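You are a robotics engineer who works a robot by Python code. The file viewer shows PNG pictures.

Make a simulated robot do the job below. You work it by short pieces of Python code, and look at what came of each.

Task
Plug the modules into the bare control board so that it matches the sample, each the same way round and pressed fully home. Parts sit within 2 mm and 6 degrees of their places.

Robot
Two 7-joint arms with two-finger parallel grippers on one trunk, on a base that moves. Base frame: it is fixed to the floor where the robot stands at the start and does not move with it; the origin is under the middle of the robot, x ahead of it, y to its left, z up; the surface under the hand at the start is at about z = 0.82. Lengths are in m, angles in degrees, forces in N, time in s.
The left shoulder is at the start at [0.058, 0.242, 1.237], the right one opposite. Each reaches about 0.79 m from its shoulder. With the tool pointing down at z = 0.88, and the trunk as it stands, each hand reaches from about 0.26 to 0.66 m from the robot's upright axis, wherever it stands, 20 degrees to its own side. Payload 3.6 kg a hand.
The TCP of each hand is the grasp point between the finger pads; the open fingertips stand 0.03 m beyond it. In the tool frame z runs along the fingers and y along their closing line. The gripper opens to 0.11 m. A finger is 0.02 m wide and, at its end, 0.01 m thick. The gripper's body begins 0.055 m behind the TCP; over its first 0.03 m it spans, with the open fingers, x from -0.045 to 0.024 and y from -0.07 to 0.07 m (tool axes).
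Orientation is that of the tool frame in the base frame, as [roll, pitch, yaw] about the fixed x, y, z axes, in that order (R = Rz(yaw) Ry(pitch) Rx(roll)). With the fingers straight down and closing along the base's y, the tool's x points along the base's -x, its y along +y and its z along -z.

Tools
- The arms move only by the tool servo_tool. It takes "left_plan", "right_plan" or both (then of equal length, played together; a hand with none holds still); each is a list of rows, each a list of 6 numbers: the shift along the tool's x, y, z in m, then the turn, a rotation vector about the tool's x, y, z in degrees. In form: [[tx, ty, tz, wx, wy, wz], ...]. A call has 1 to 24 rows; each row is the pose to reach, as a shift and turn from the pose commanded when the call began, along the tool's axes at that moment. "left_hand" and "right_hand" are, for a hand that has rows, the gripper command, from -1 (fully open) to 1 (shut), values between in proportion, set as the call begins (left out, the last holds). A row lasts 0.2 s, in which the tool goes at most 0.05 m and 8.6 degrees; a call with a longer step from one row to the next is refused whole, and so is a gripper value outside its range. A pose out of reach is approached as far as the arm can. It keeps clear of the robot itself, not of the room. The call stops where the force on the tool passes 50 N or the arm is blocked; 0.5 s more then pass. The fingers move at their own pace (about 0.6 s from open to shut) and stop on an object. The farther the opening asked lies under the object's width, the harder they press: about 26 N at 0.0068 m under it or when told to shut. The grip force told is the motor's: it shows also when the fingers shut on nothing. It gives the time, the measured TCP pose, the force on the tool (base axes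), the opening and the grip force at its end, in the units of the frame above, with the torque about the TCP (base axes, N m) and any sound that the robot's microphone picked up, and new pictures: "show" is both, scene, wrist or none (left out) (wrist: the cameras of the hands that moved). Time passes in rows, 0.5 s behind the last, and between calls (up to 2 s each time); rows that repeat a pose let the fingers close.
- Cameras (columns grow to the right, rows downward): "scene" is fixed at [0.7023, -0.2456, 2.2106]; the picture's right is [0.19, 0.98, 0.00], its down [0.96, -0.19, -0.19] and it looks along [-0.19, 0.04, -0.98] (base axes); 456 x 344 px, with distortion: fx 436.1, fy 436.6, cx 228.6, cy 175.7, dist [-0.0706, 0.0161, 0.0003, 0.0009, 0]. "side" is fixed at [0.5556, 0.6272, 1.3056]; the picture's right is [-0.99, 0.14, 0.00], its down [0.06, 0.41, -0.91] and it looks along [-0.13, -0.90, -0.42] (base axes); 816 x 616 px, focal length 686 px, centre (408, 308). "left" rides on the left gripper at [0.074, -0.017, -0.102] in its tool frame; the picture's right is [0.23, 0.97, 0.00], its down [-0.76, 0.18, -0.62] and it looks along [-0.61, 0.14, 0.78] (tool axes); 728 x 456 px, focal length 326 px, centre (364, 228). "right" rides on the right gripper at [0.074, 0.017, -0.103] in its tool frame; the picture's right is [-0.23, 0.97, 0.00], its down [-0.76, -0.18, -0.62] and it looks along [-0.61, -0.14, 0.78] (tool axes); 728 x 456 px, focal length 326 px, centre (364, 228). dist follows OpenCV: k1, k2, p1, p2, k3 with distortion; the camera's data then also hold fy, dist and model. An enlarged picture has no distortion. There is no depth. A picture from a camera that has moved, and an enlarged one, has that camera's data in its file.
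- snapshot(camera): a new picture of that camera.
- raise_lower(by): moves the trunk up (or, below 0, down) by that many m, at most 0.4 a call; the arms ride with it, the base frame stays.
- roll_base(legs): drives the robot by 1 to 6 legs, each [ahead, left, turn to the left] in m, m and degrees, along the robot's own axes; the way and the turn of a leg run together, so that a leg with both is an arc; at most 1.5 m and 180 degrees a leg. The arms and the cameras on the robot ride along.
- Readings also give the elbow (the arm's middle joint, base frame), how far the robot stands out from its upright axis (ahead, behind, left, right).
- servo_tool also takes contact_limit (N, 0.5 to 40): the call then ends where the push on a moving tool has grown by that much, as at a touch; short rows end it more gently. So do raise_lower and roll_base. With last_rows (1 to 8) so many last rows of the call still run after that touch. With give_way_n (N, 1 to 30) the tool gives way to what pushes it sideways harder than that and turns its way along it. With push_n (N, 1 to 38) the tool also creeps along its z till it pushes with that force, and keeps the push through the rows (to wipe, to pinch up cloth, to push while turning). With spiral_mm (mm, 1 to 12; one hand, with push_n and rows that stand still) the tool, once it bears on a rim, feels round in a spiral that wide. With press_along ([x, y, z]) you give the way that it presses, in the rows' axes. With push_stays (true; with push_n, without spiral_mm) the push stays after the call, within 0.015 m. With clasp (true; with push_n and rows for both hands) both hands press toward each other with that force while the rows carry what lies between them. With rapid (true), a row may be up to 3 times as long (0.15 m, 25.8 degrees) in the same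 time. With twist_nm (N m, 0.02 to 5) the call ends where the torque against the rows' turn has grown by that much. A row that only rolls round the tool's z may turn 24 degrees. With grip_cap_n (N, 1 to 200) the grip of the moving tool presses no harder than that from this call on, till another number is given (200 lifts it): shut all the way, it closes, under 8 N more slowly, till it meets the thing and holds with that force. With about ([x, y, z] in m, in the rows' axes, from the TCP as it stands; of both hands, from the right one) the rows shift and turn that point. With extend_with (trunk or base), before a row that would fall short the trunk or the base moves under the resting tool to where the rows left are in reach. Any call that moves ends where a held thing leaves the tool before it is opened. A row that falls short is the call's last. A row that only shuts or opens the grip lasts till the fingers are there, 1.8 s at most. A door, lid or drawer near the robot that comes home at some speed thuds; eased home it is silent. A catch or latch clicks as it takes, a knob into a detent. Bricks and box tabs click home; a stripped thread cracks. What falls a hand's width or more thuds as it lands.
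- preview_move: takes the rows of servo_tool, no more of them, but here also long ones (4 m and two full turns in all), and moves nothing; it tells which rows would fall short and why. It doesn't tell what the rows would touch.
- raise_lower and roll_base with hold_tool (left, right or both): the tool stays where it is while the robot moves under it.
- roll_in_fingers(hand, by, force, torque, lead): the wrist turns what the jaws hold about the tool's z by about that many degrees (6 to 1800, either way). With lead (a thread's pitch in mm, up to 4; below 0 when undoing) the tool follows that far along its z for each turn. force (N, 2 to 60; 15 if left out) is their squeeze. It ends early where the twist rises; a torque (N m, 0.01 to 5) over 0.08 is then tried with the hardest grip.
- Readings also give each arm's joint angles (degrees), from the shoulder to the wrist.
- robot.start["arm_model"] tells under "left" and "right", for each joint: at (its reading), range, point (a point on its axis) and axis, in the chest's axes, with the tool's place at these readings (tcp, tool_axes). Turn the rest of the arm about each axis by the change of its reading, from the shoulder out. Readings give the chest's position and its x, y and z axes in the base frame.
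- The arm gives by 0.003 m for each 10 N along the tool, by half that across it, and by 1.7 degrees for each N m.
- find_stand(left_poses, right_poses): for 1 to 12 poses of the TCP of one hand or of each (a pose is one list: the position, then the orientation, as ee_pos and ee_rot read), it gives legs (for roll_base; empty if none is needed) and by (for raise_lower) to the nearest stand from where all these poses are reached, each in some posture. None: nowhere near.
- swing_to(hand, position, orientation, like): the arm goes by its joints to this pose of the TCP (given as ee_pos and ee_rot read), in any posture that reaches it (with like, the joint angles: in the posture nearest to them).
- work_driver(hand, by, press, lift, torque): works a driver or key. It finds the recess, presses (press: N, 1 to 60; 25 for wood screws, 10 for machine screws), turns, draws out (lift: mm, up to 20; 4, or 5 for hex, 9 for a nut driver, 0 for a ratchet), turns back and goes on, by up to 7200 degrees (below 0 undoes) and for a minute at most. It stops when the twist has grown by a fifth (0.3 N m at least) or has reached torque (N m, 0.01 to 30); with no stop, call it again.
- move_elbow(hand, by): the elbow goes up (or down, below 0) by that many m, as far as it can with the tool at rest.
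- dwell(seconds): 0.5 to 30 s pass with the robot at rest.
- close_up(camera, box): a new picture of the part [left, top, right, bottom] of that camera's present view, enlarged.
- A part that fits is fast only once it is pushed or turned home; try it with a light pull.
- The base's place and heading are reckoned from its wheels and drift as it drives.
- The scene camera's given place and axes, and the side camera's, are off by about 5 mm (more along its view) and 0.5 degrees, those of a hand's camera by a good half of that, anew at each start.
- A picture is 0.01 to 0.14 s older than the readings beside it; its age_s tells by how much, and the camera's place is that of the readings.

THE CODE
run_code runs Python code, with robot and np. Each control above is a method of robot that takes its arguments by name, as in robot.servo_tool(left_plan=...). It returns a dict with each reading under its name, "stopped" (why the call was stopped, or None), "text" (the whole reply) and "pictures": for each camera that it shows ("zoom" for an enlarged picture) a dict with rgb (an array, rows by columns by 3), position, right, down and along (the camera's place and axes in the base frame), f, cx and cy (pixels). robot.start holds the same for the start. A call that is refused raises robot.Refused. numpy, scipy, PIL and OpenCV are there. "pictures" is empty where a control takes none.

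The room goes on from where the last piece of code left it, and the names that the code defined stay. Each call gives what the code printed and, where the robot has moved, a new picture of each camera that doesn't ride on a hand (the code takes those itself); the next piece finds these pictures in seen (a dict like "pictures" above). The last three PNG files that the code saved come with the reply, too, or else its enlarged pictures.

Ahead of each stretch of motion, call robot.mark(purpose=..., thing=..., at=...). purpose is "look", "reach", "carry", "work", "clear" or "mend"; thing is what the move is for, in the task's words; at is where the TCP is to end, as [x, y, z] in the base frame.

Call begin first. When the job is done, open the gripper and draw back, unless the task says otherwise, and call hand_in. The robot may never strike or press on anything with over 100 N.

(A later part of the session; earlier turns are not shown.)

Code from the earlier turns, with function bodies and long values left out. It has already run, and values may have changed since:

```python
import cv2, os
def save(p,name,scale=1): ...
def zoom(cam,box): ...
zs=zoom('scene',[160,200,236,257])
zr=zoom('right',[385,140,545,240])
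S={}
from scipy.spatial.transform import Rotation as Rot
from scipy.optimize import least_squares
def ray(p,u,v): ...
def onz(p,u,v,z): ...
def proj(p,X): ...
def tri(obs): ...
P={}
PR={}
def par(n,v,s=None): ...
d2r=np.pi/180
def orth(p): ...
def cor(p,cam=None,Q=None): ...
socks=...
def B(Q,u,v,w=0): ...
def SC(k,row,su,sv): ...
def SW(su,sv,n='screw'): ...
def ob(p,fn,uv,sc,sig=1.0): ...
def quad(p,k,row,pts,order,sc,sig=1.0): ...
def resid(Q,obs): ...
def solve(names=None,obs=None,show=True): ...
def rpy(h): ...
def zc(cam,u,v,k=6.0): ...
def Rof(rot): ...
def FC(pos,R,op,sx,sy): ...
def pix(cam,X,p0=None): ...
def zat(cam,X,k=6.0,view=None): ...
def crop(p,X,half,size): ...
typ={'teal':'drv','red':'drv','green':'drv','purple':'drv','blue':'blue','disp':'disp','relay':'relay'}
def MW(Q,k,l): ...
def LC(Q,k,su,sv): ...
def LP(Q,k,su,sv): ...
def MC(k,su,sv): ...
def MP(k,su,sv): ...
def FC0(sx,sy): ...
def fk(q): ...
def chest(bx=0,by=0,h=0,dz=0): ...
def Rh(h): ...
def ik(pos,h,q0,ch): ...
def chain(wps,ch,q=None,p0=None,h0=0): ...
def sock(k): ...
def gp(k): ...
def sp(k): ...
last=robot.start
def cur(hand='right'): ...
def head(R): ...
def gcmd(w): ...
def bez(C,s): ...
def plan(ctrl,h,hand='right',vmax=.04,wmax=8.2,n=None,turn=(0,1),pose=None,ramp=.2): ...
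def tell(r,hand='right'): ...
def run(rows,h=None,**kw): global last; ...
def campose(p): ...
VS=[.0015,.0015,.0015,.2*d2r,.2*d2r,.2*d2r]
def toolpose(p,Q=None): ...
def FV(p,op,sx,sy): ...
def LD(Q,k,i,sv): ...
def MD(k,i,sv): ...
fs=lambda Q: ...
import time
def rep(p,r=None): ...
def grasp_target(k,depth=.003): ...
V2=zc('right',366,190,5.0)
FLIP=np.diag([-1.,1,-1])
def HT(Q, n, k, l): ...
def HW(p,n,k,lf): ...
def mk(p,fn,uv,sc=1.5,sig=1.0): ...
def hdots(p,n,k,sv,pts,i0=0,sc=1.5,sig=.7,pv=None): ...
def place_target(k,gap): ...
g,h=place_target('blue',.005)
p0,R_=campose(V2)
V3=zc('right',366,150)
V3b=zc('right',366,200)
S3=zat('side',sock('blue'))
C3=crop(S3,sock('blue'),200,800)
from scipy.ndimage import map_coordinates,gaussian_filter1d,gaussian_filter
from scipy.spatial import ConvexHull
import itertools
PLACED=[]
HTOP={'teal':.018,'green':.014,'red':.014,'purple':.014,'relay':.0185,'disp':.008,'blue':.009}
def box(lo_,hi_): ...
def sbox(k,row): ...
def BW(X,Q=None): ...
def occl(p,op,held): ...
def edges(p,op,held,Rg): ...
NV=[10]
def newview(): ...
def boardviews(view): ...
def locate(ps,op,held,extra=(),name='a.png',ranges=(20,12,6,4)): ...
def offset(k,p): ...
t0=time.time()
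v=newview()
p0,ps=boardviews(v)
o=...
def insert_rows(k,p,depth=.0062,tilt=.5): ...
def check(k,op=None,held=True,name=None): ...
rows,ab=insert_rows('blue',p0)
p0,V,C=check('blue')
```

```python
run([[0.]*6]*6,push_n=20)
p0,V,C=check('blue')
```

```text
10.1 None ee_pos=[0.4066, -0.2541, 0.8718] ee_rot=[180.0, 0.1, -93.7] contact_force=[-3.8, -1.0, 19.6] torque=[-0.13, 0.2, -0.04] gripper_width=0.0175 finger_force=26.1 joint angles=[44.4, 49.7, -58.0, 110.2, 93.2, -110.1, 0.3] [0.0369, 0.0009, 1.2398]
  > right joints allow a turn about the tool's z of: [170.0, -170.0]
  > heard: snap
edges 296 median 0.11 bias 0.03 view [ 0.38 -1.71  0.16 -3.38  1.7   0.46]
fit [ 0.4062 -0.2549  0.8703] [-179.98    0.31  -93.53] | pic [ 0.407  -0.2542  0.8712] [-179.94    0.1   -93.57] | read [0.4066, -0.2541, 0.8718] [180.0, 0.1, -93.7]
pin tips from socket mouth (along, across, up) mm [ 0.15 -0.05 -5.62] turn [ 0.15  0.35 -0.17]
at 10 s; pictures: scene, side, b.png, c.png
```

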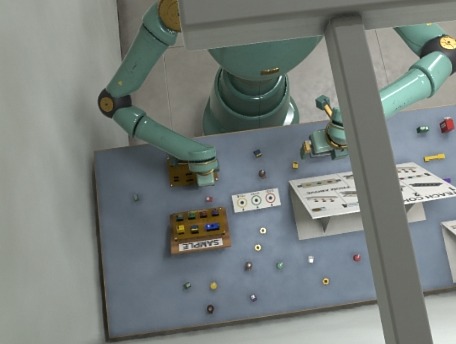

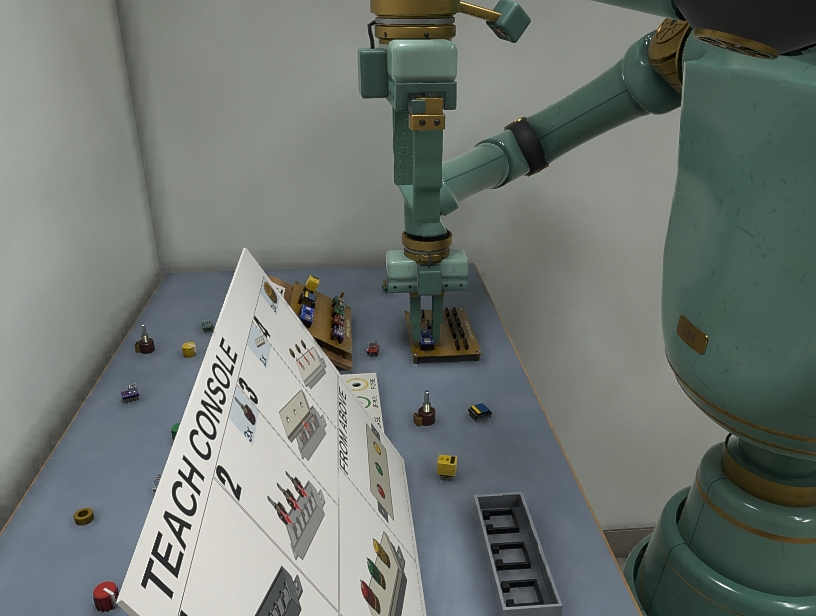

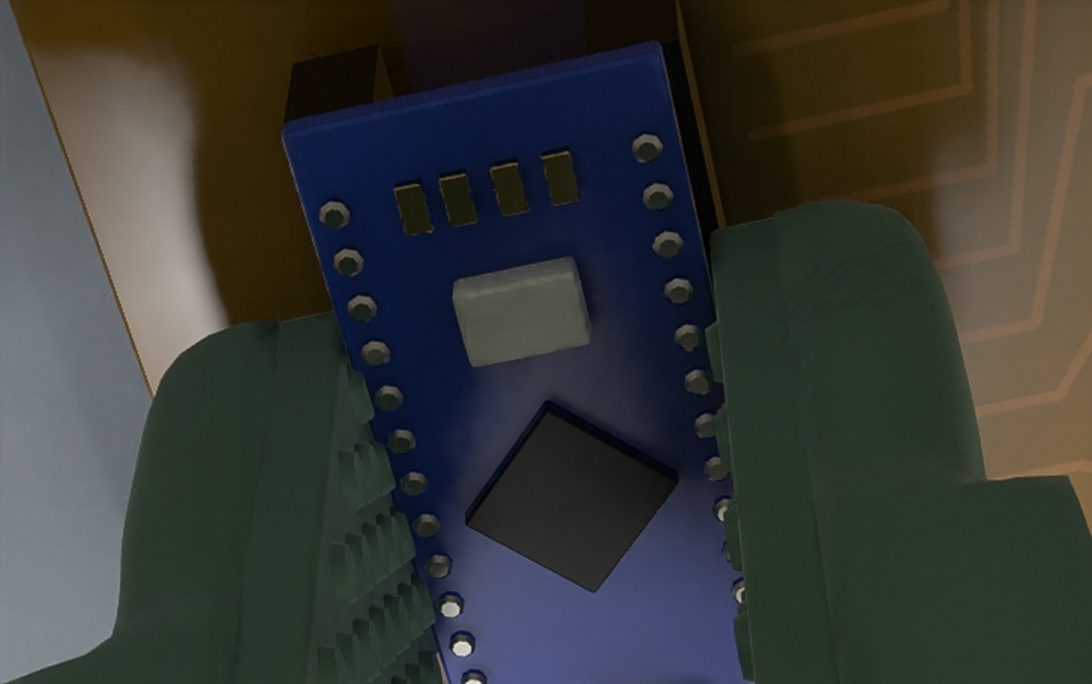

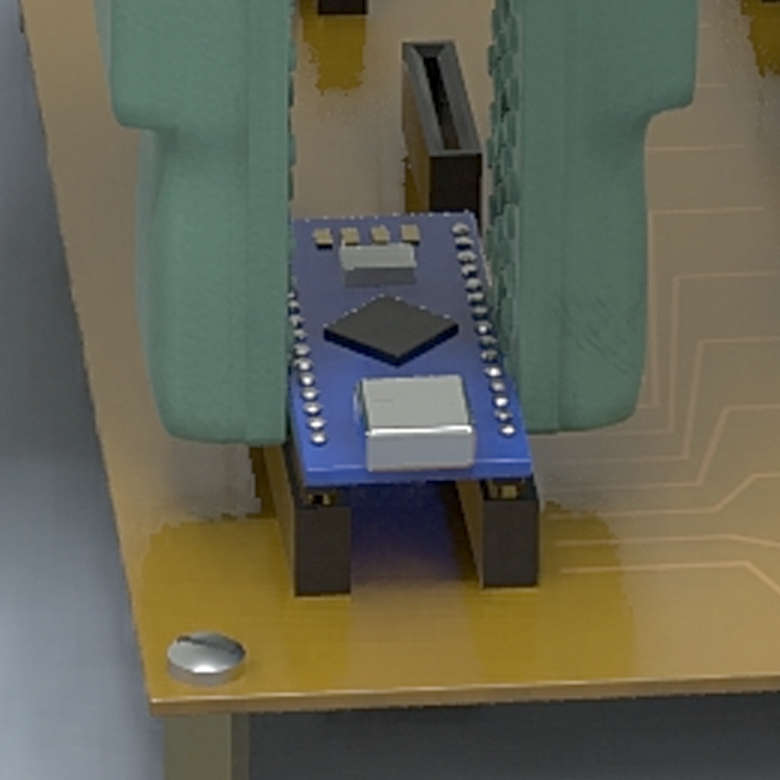

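```python
par('samp',[0.55,-0.305,0.87,0,0,0]);par('seat',[.004])
R_s0=Rot.from_euler('z',86.6,degrees=True).as_matrix()@Rot.from_euler('x',-30,degrees=True).as_matrix()
def SB(Q,l): return Q['samp'][:3]+cv2.Rodrigues(Q['samp'][3:].copy())[0]@R_s0@np.array(l)
def SS(su,sv,n='screw'): return lambda Q:SB(Q,[su*Q[n][0],sv*Q[n][1],Q[n][2]])
def SM(k,su,sv): return lambda Q:SB(Q,[Q['s_'+k][0]+su*Q['d_'+typ[k]][0]/2,Q['s_'+k][1]+sv*Q['d_'+typ[k]][1]/2,Q['seat'][0]])
sm=S['samp']
o=[mk(zs,SS(1,1),(724,98),2),mk(zs,SS(-1,1),(172,173),2),mk(zs,SS(-1,-1),(186,459),2),mk(zs,SS(1,-1),(763,379),2),
 mk(zs,SS(1,1,'pcb'),(741,86),2),mk(zs,SS(-1,1,'pcb'),(152,165),2),mk(zs,SS(-1,-1,'pcb'),(167,481),2),mk(zs,SS(1,-1,'pcb'),(786,396),2),
 mk(sm,SS(1,1),(712,762)),mk(sm,SS(-1,1),(710,376)),mk(sm,SS(-1,-1),(251,158)),mk(sm,SS(1,1,'pcb'),(735,798)),mk(sm,SS(-1,1,'pcb'),(729,384)),mk(sm,SS(-1,-1,'pcb'),(222,146)),
 mk(zr,SS(-1,1,'pcb'),(60,128)),mk(zr,SS(-1,1),(94,154)),mk(zr,SS(1,1),(1050,12)),
 mk(sm,SM('blue',1,1),(381,516)),mk(sm,SM('blue',1,-1),(275,466)),mk(sm,SM('blue',-1,-1),(296,353)),mk(sm,SM('blue',-1,1),(397,400)),
 mk(sm,SM('purple',1,1),(668,650)),mk(sm,SM('purple',1,-1),(577,608)),mk(sm,SM('red',1,1),(669,548)),mk(sm,SM('red',1,-1),(581,507))]
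solve(['samp','seat'],o)
print([proj(cor(C),B(P,.042+su*.022,-.027+sv*.0091,P['seat'][0])) for su,sv in[(1,1),(1,-1),(-1,1)]])
Cs=crop(sm,SB(P,[.055,0,0]),190,950);save((255*(Cs['rgb']/255.)**.6).astype(np.uint8),'a.png')
```

```text
rms 0.8 max 1.9 19
samp [ 552.16 -305.05  873.24    0.96    4.41   -0.75] +- [0.08 0.11 0.12 1.46 2.21 0.99]
seat [4.41] +- [0.2]
[array([[532.4515, 462.5607]]), array([[306.4783, 471.7299]]), array([[471.2338, 217.6225]])]
at 10 s; pictures: a.png
```

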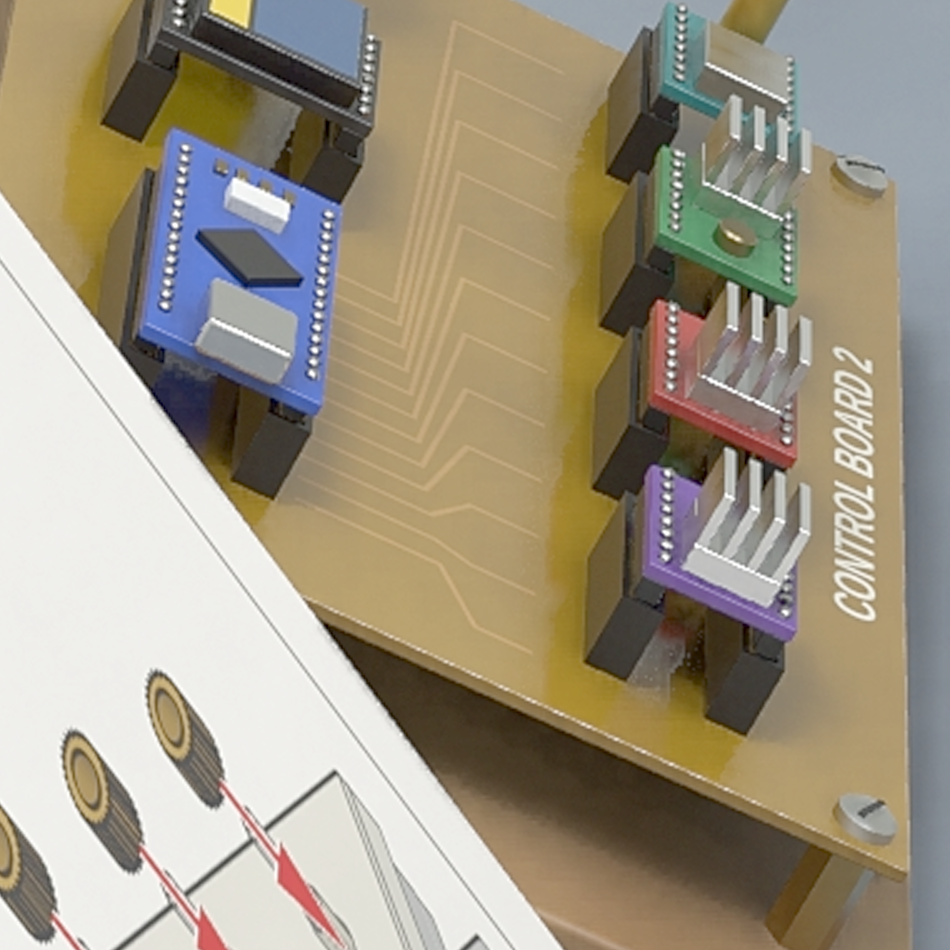

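```python
r=robot.snapshot(camera='side');print(r['text'],list(r.keys()))
def bright(p,g=.6): return (255*(p['rgb']/255.)**g).astype(np.uint8)
a=crop(zat('side',sock('blue')),B(P,.062,-.027),50,700);b=crop(zat('side',SB(P,[.062,-.027,0])),SB(P,[.062,-.027,0]),50,700)
save(np.hstack([bright(a),bright(b)]),'a.png')
```

```text
taken ['stopped', 'text', 'taken', 'pictures']
at 10 s; pictures: a.png
```

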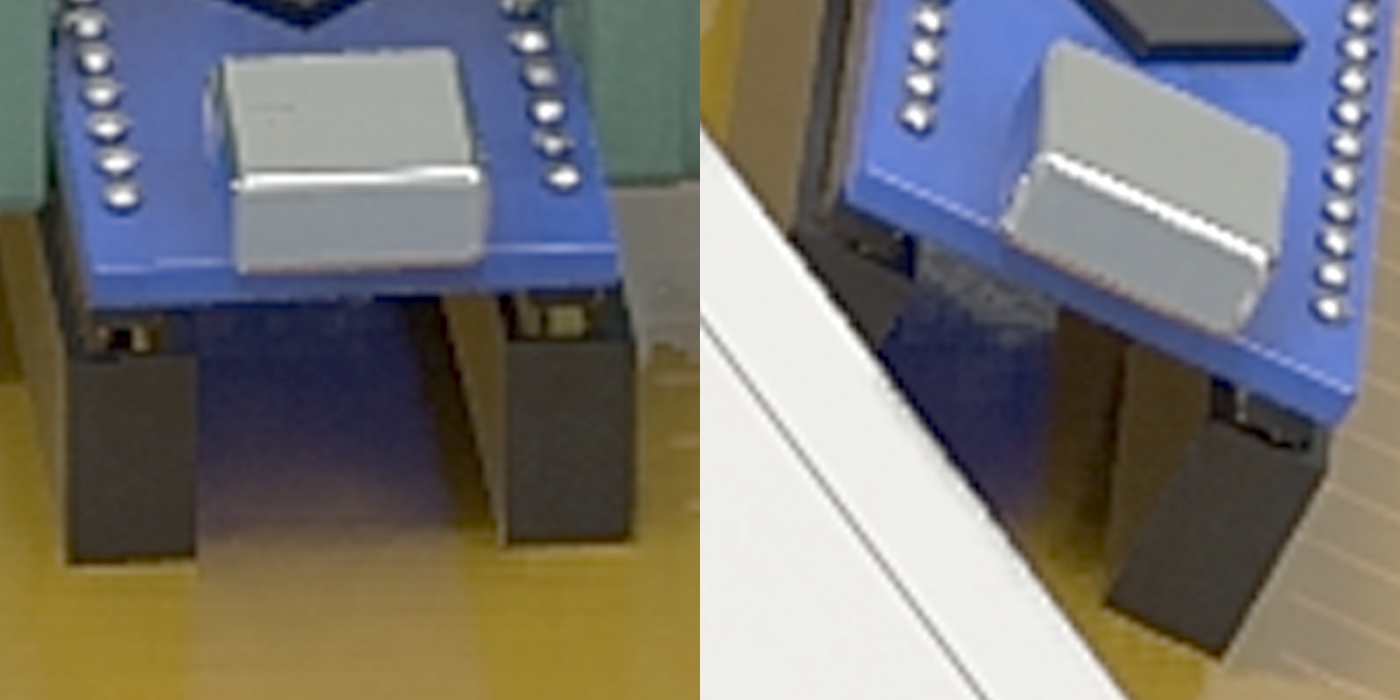

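```python
last=robot.dwell(seconds=0.5);tell(last)
```

```text
10.7 None ee_pos=[0.4066, -0.2541, 0.8718] ee_rot=[180.0, 0.1, -93.7] contact_force=[-3.8, -1.7, 18.7] torque=[-0.12, 0.19, 0.0] gripper_width=0.0175 finger_force=26.3 joint angles=[44.4, 49.7, -58.0, 110.2, 93.2, -110.1, 0.3] [0.0369, 0.001, 1.2398]
at 11 s; pictures: scene, side
```

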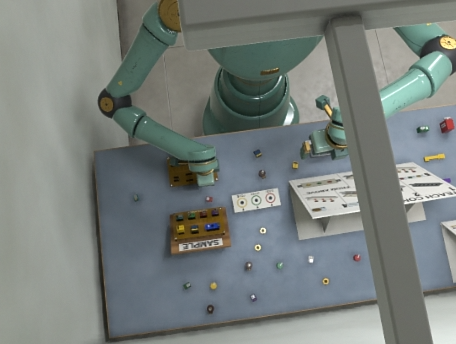

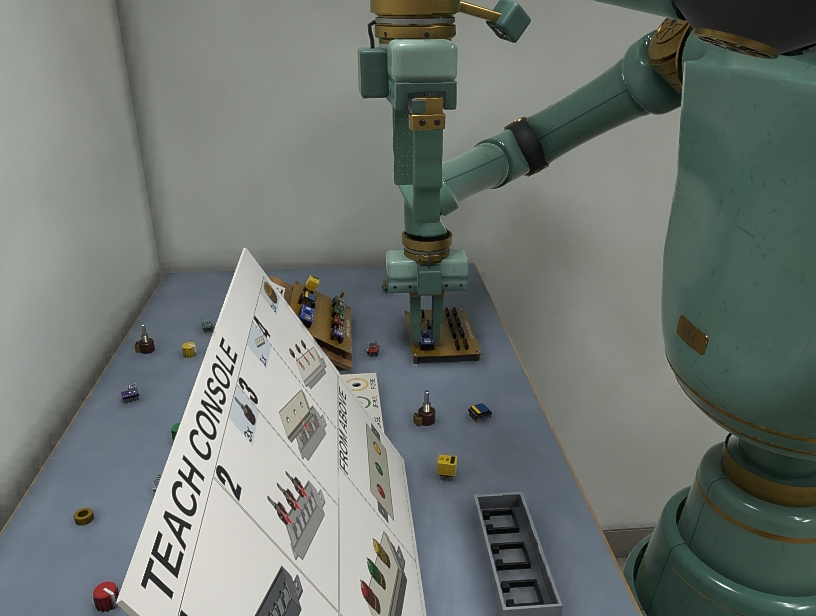

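```python
run([[0,0,-z,0,0,0] for z in (.0025,.0048,.0062)])
p0,V,C=check('blue')
```

```text
11.4 None ee_pos=[0.4066, -0.2541, 0.8718] ee_rot=[-179.9, 0.0, -93.6] contact_force=[0.8, -0.6, 4.8] torque=[-0.08, 0.08, 0.0] gripper_width=0.0175 finger_force=25.4 joint angles=[44.4, 49.9, -58.1, 110.7, 93.2, -110.1, 0.6] [0.038, -0.001, 1.24]
  > right joints allow a turn about the tool's z of: [170.0, -170.0]
edges 296 median 0.11 bias 0.03 view [ 0.37 -1.67  0.17 -3.31  1.74  0.48]
fit [ 0.4062 -0.2549  0.8703] [-179.99    0.29  -93.53] | pic [ 0.407  -0.2543  0.8712] [-179.94    0.09  -93.57] | read [0.4066, -0.2541, 0.8718] [-179.9, 0.0, -93.6]
pin tips from socket mouth (along, across, up) mm [ 0.15 -0.05 -5.62] turn [ 0.16  0.36 -0.17]
at 11 s; pictures: scene, side, b.png, c.png
```

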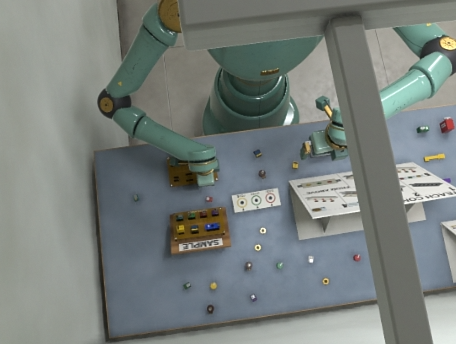

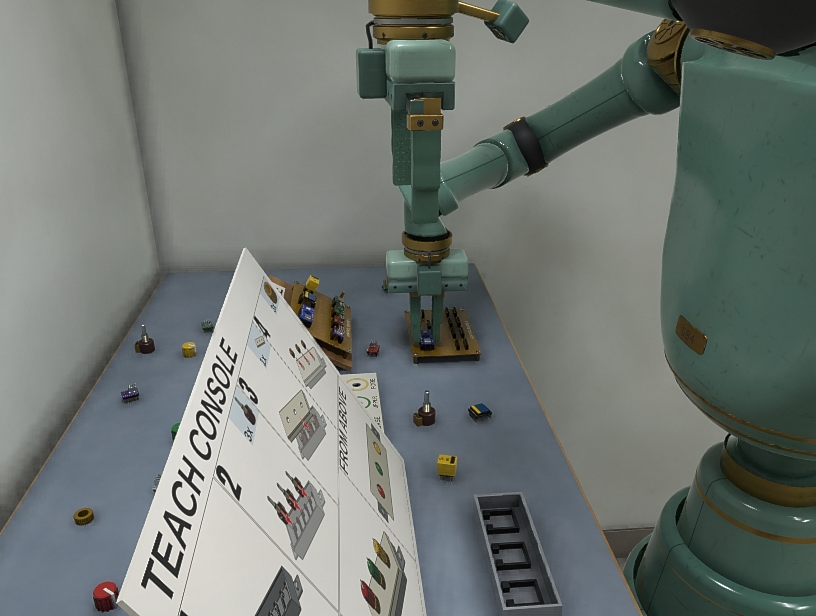

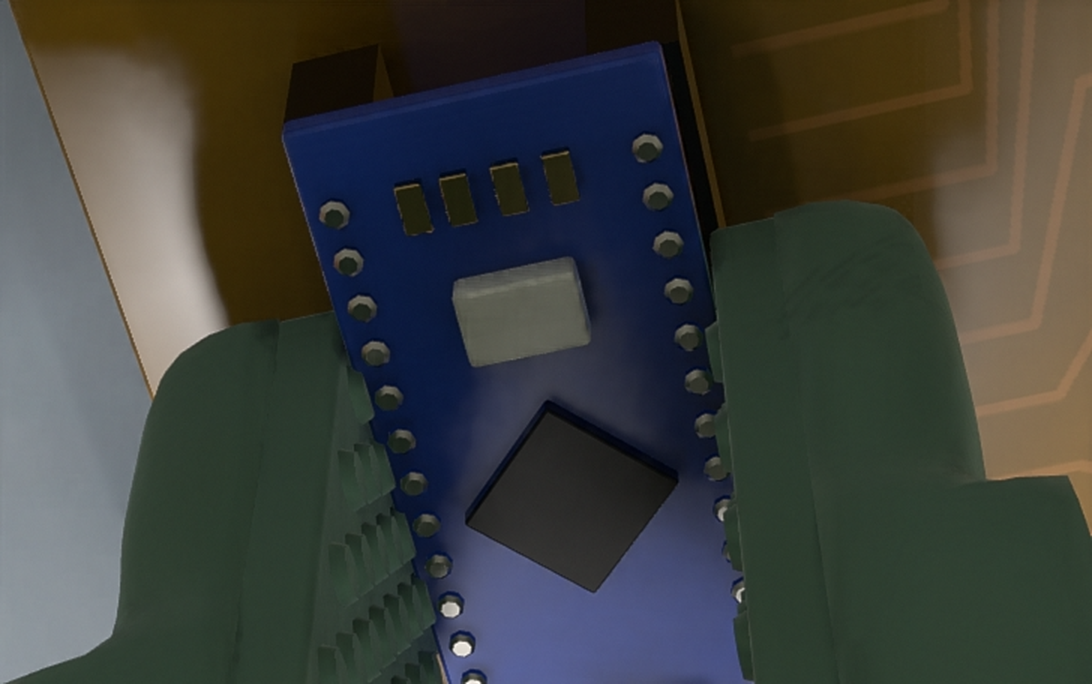

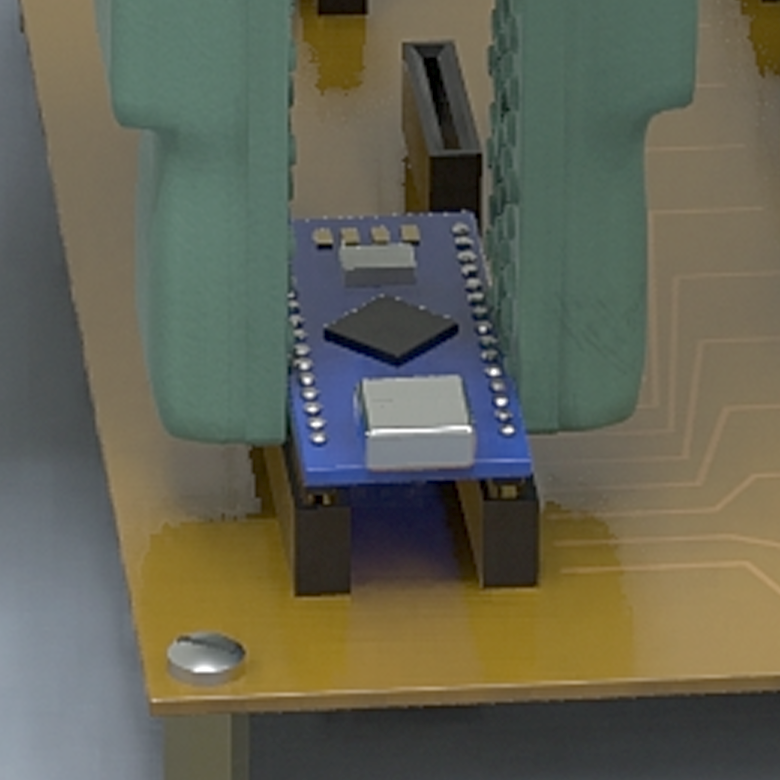

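```python
run([[0,0,-z,0,0,0] for z in (.0018,.0032)])
p0,V,C=check('blue')
```

```text
11.9 None ee_pos=[0.4066, -0.2541, 0.8718] ee_rot=[-180.0, 0.1, -93.6] contact_force=[0.0, 0.0, -4.7] torque=[0.0, -0.01, -0.01] gripper_width=0.0175 finger_force=25.9 joint angles=[44.5, 50.0, -58.1, 110.7, 93.3, -110.1, 0.5] [0.0382, -0.0011, 1.24]
  > right joints allow a turn about the tool's z of: [170.0, -170.0]
edges 295 median 0.11 bias 0.04 view [ 0.41 -1.62  0.15 -3.04  1.27  0.16]
fit [ 0.4062 -0.2549  0.8703] [179.98   0.36 -93.52] | pic [ 0.407  -0.2543  0.8712] [180.     0.18 -93.56] | read [0.4066, -0.2541, 0.8718] [-180.0, 0.1, -93.6]
pin tips from socket mouth (along, across, up) mm [ 0.16 -0.04 -5.59] turn [ 0.19  0.29 -0.16]
at 12 s; pictures: scene, side, b.png, c.png
```

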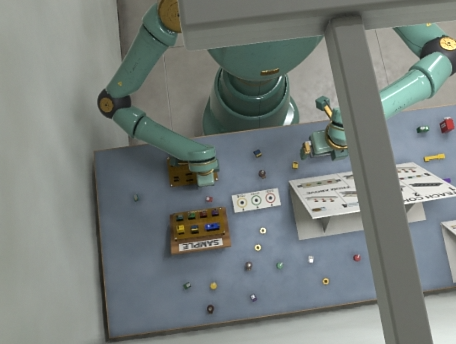

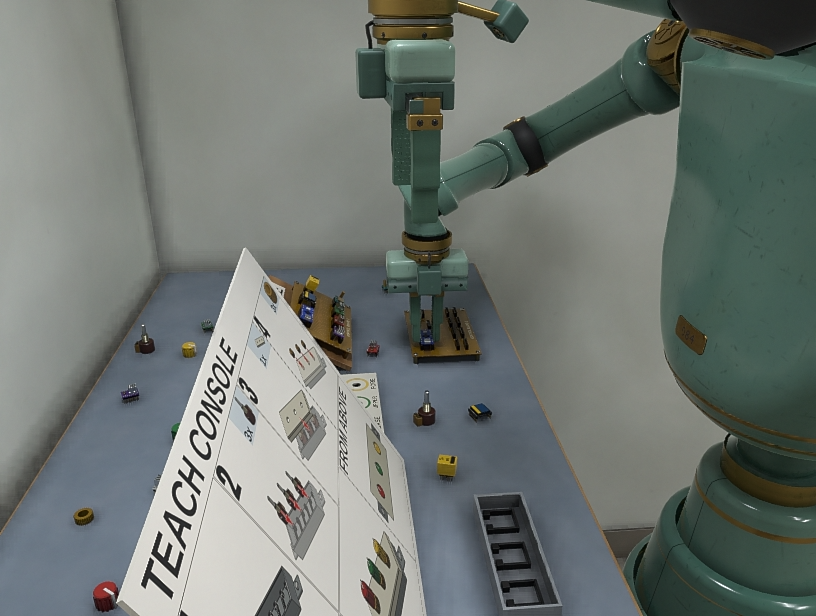

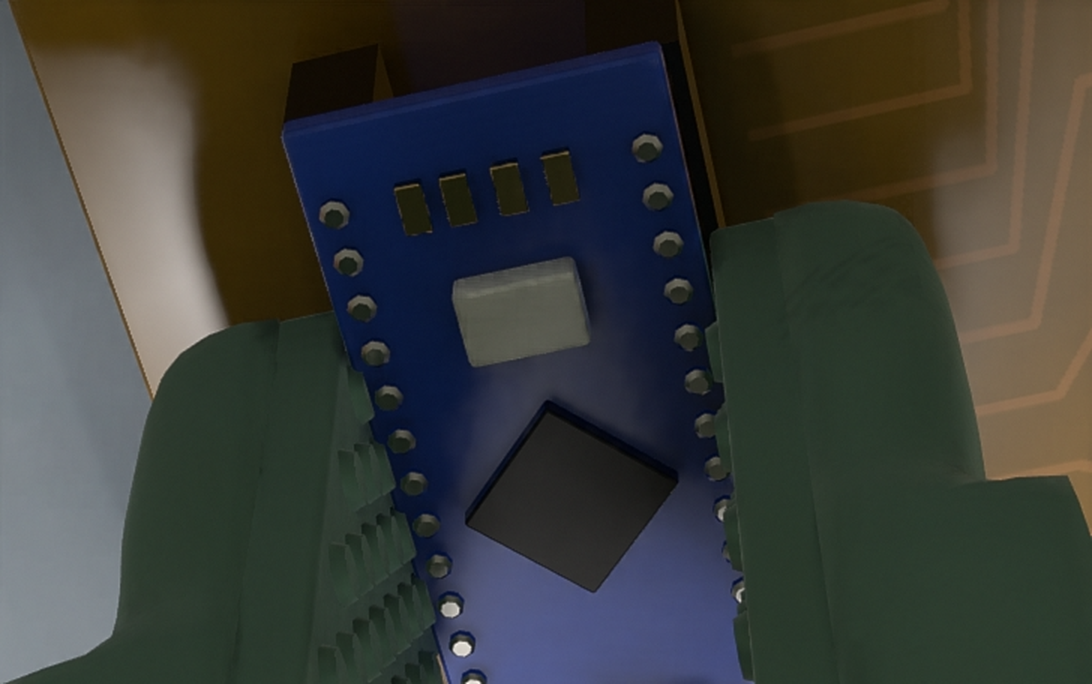

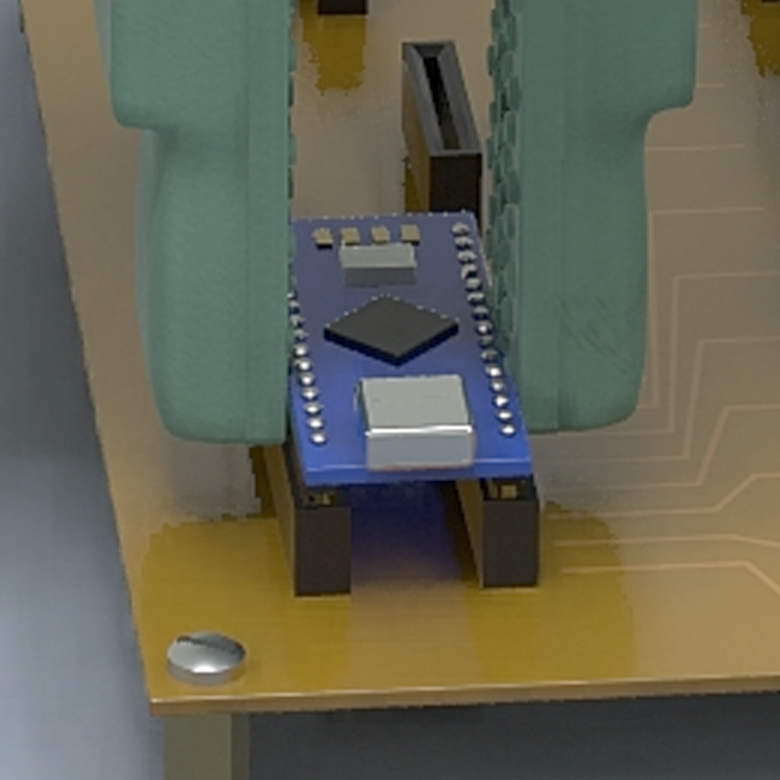

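```python
robot.mark(purpose='clear',thing='blue module',at=[0.406,-0.255,0.872])
run([[0.]*6],right_hand=gcmd(.027))
p0,V,C=check('blue',held=False)
a=crop(zat('side',sock('blue')),B(P,.062,-.027),50,700);save(np.hstack([bright(a),bright(b)]),'a.png')
```

```text
13.4 None ee_pos=[0.4063, -0.2542, 0.8722] ee_rot=[-179.9, 0.2, -93.6] contact_force=[-0.8, 0.3, 0.5] torque=[-0.02, -0.03, 0.0] gripper_width=0.0273 finger_force=0.1 joint angles=[44.4, 50.0, -58.1, 110.8, 93.2, -109.9, 0.5] [0.0381, -0.0012, 1.2402]
  > right joints allow a turn about the tool's z of: [170.0, -170.0]
edges 331 median 0.17 bias 0.08 view [-1.7  -1.85  0.61 -3.11  2.69  3.42]
fit [ 0.4058 -0.255   0.8707] [-180.      0.37  -93.51] | pic [ 0.4047 -0.2539  0.872 ] [-179.8     0.14  -93.45] | read [0.4063, -0.2542, 0.8722] [-179.9, 0.2, -93.6]
at 13 s; pictures: scene, side, b.png, c.png, a.png
```

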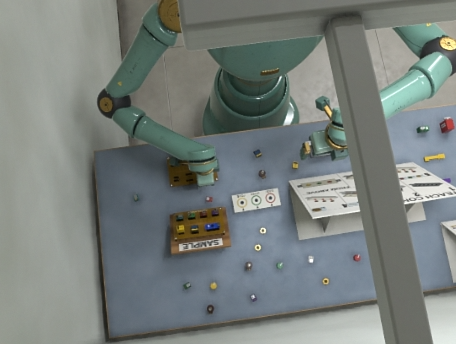

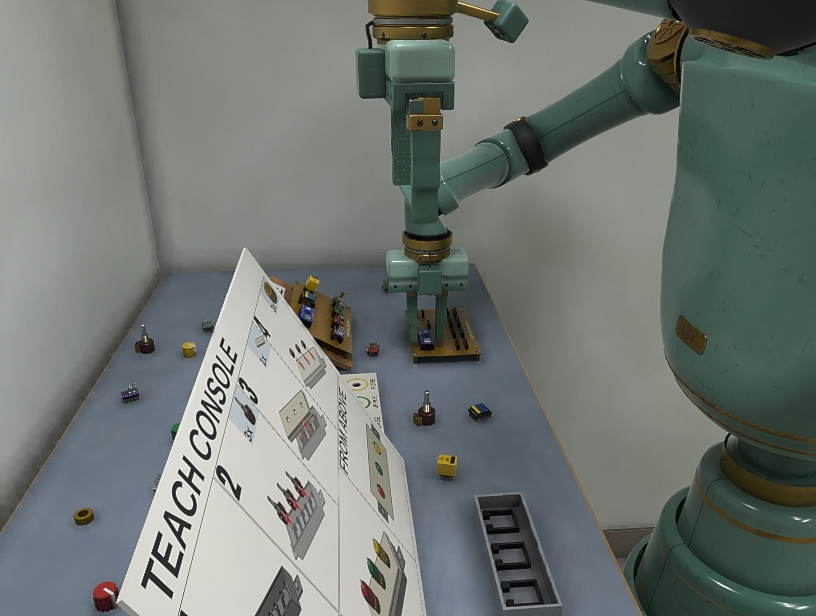

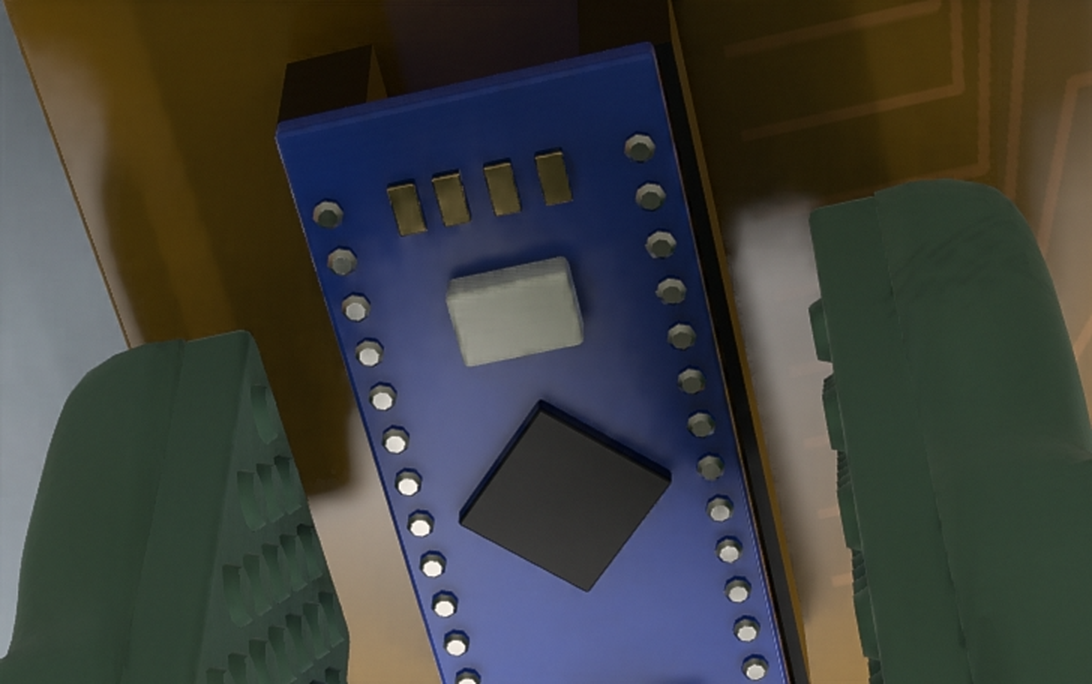

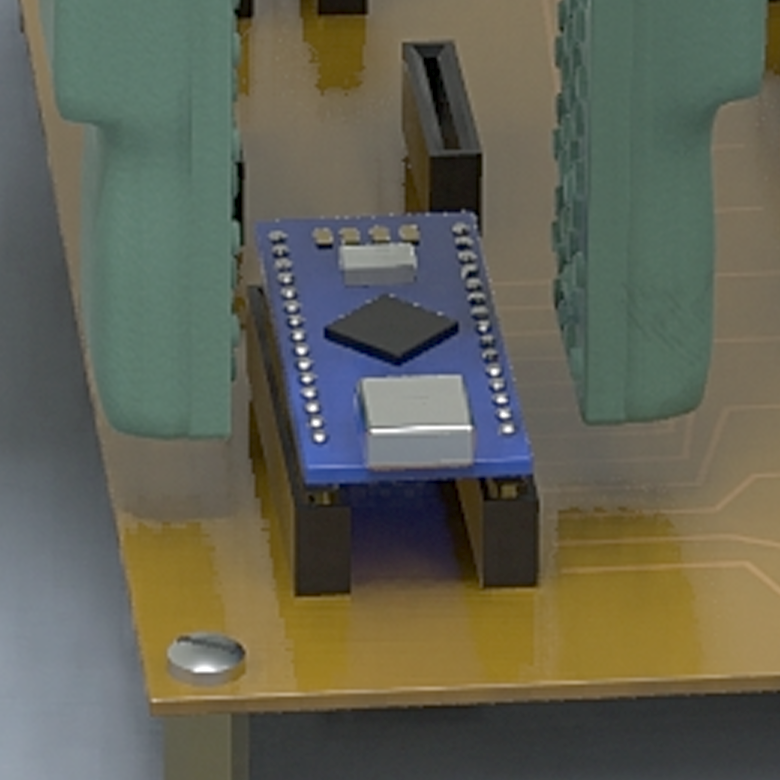

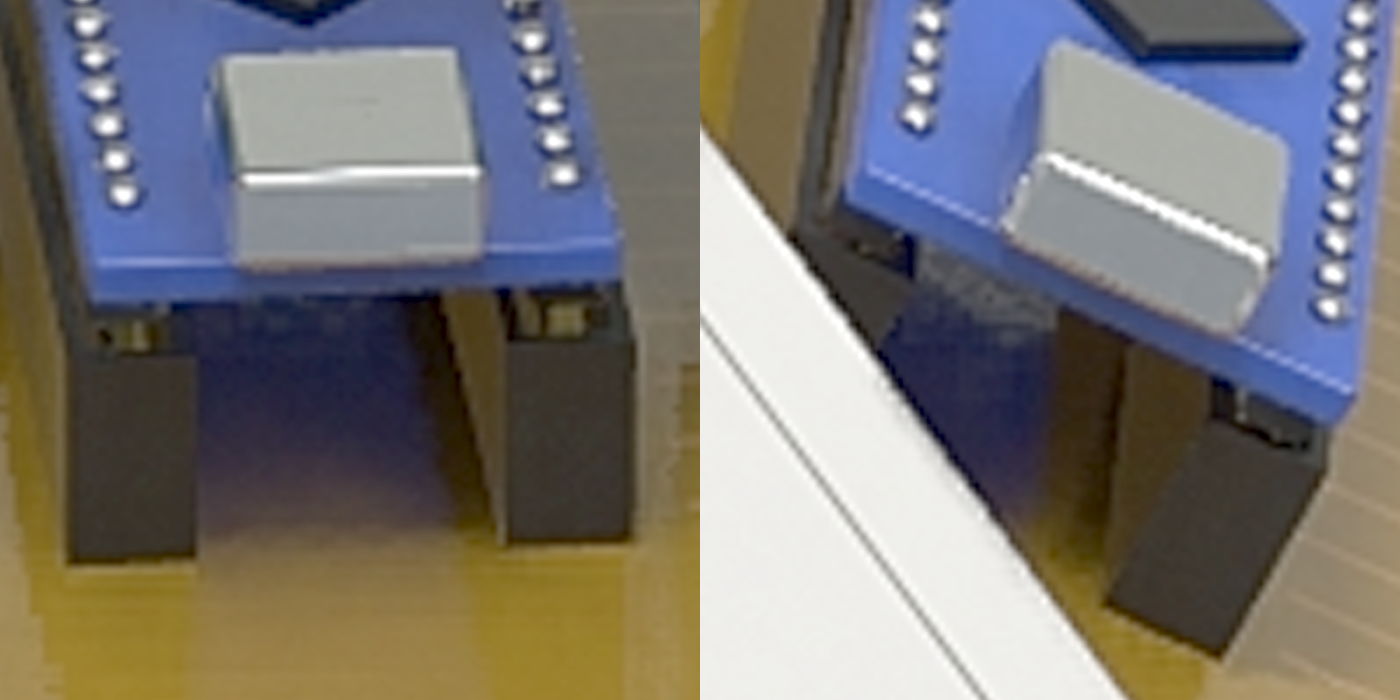

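```python
robot.mark(purpose='work',thing='blue module',at=[0.406,-0.255,0.871])
run([[0,-.0003,-.0014,0,0,0]])
run([[0.]*6],right_hand=1.0)
v=newview();p0,ps=boardviews(v);locate(ps,.0175,'blue',name=None);rep(p0)
assert toolpose(p0)[0][2]<0.8732 and last['right_gripper_width']<.0185
run([[0.]*6]*4,push_n=25)
p0,V,C=check('blue')
a=crop(zat('side',sock('blue')),B(P,.062,-.027),50,700);save(np.hstack([bright(a),bright(b)]),'a.png')
```

```text
14.0 None ee_pos=[0.4069, -0.255, 0.8736] ee_rot=[-179.9, 0.2, -93.6] contact_force=[-0.3, 0.8, 1.0] torque=[-0.02, 0.02, 0.02] gripper_width=0.0273 finger_force=0.0 joint angles=[44.7, 50.1, -58.1, 110.9, 93.6, -110.2, 0.7] [0.038, -0.0011, 1.2402]
  > right joints allow a turn about the tool's z of: [170.0, -170.0]
14.5 None ee_pos=[0.4068, -0.255, 0.8738] ee_rot=[-179.9, 0.2, -93.6] contact_force=[-2.2, 0.6, -0.1] torque=[0.01, 0.05, -0.01] gripper_width=0.0172 finger_force=26.5 joint angles=[44.8, 50.1, -58.1, 110.8, 93.7, -110.3, 0.7] [0.0378, -0.0011, 1.2402]
  > right joints allow a turn about the tool's z of: [170.0, -170.0]
edges 221 median 0.09 bias 0.05 view [-1.07 -1.44 -0.61 -3.09  0.52  2.13]
fit [ 0.4064 -0.255   0.8729] [179.99   0.35 -93.51] | pic [ 0.4058 -0.2536  0.8731] [-179.96    0.16  -93.44] | read [0.4068, -0.255, 0.8738] [-179.9, 0.2, -93.6]
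15.5 None ee_pos=[0.4061, -0.2546, 0.8706] ee_rot=[-179.8, 0.1, -93.6] contact_force=[-5.3, -1.6, 23.9] torque=[-0.09, 0.21, -0.02] gripper_width=0.0175 finger_force=25.8 joint angles=[44.5, 49.8, -58.1, 110.1, 93.0, -109.8, 0.1] [0.0352, 0.0013, 1.2397]
  > right joints allow a turn about the tool's z of: [170.0, -170.0]
edges 294 median 0.1 bias 0.03 view [ 0.03 -1.29  0.09 -5.11  0.97  1.56]
fit [ 0.4061 -0.2549  0.8704] [-179.89    0.38  -93.51] | pic [ 0.4064 -0.2546  0.8708] [-179.86    0.07  -93.47] | read [0.4061, -0.2546, 0.8706] [-179.8, 0.1, -93.6]
pin tips from socket mouth (along, across, up) mm [ 0.2  -0.07 -5.57] turn [ 0.06  0.27 -0.15]
at 16 s; pictures: scene, side, b.png, c.png, a.png
```

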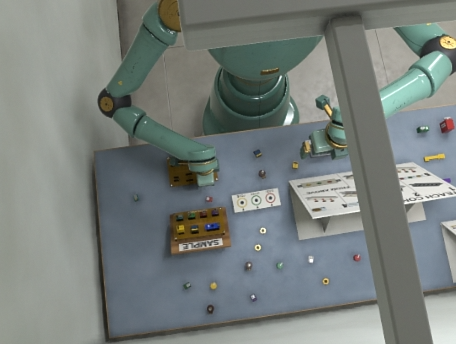

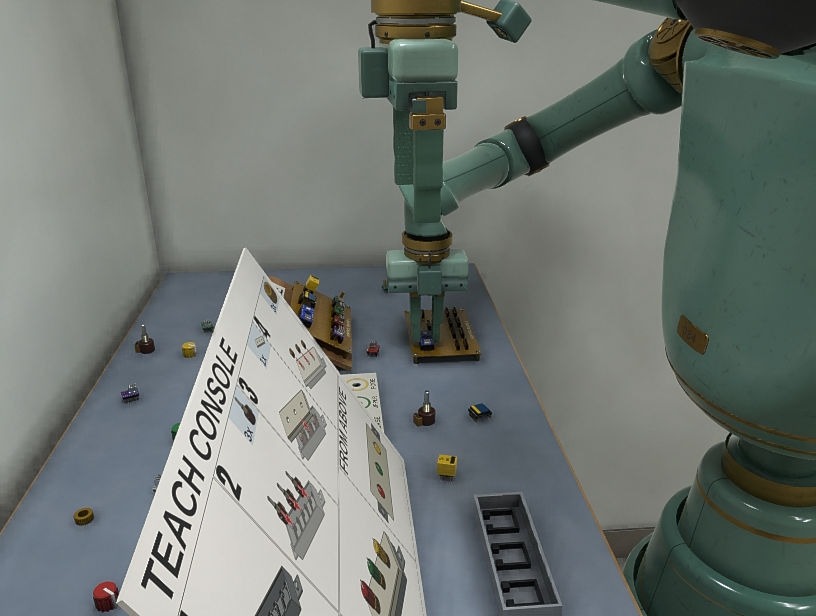

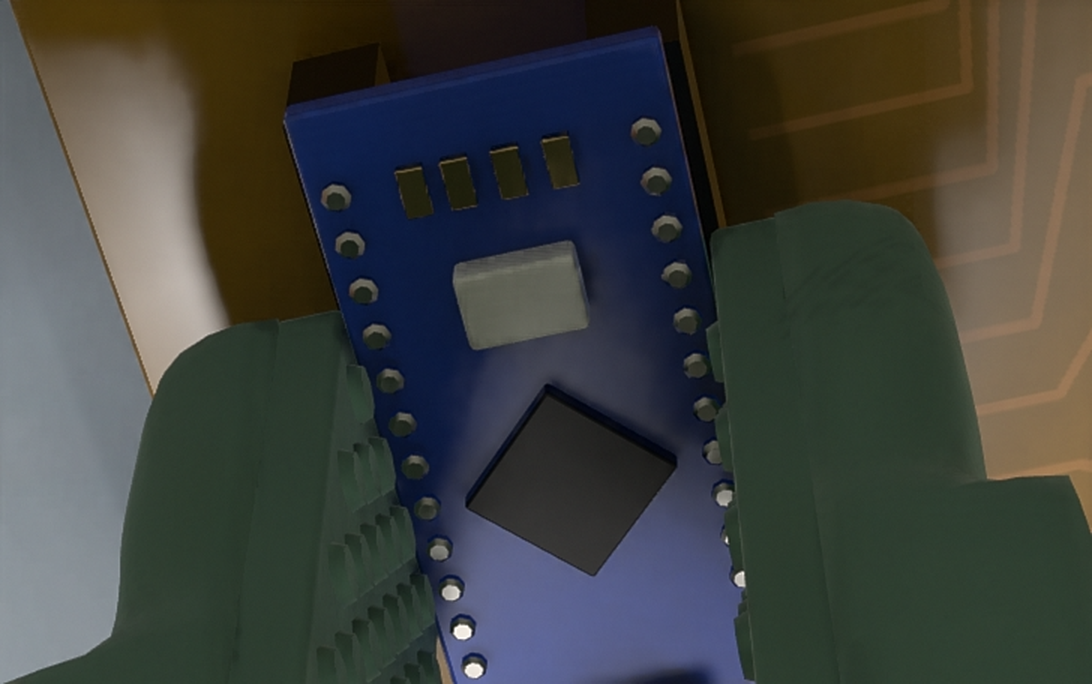

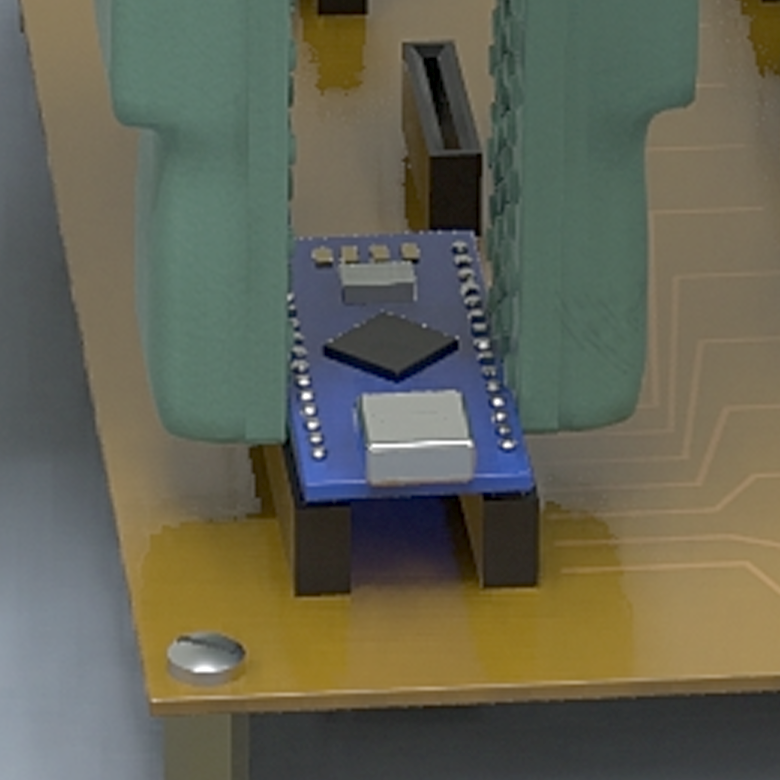

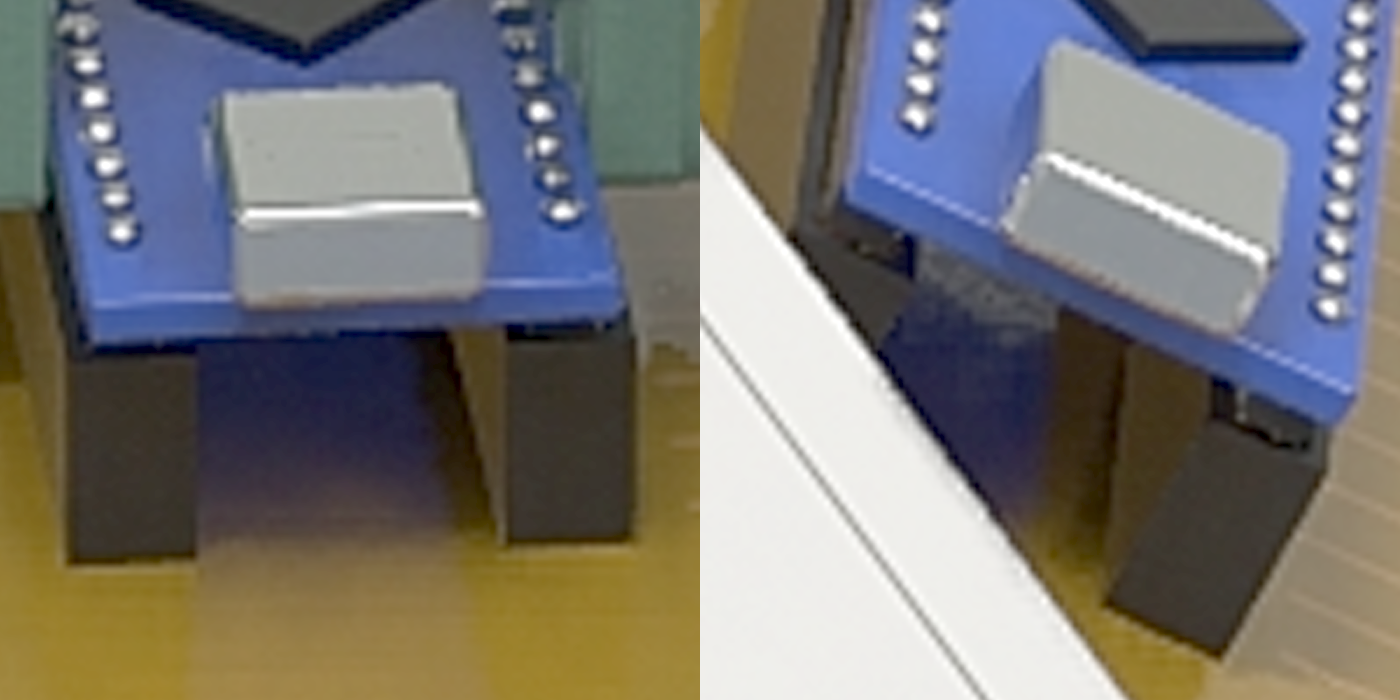

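```python
run([[0,0,-z,0,0,0] for z in (.004,.008,.0108)])
p0,V,C=check('blue')
a=crop(zat('side',sock('blue')),B(P,.062,-.027),50,700);save(np.hstack([bright(a),bright(b)]),'a.png')
```

```text
16.3 None ee_pos=[0.4062, -0.2548, 0.8708] ee_rot=[-180.0, 0.2, -93.5] contact_force=[-2.0, 1.9, 0.7] torque=[0.01, 0.08, 0.06] gripper_width=0.0175 finger_force=26.0 joint angles=[44.6, 50.0, -58.2, 110.6, 93.4, -109.9, 0.4] [0.0388, -0.0007, 1.239]
  > right joints allow a turn about the tool's z of: [170.0, -170.0]
edges 285 median 0.11 bias 0.04 view [-1.4  -1.76 -0.35 -4.04  0.03  2.15]
fit [ 0.4062 -0.255   0.8705] [180.     0.45 -93.47] | pic [ 0.4052 -0.2535  0.871 ] [-179.98    0.2   -93.37] | read [0.4062, -0.2548, 0.8708] [-180.0, 0.2, -93.5]
pin tips from socket mouth (along, across, up) mm [ 0.16 -0.04 -5.47] turn [ 0.17  0.21 -0.11]
at 16 s; pictures: scene, side, b.png, c.png, a.png
```

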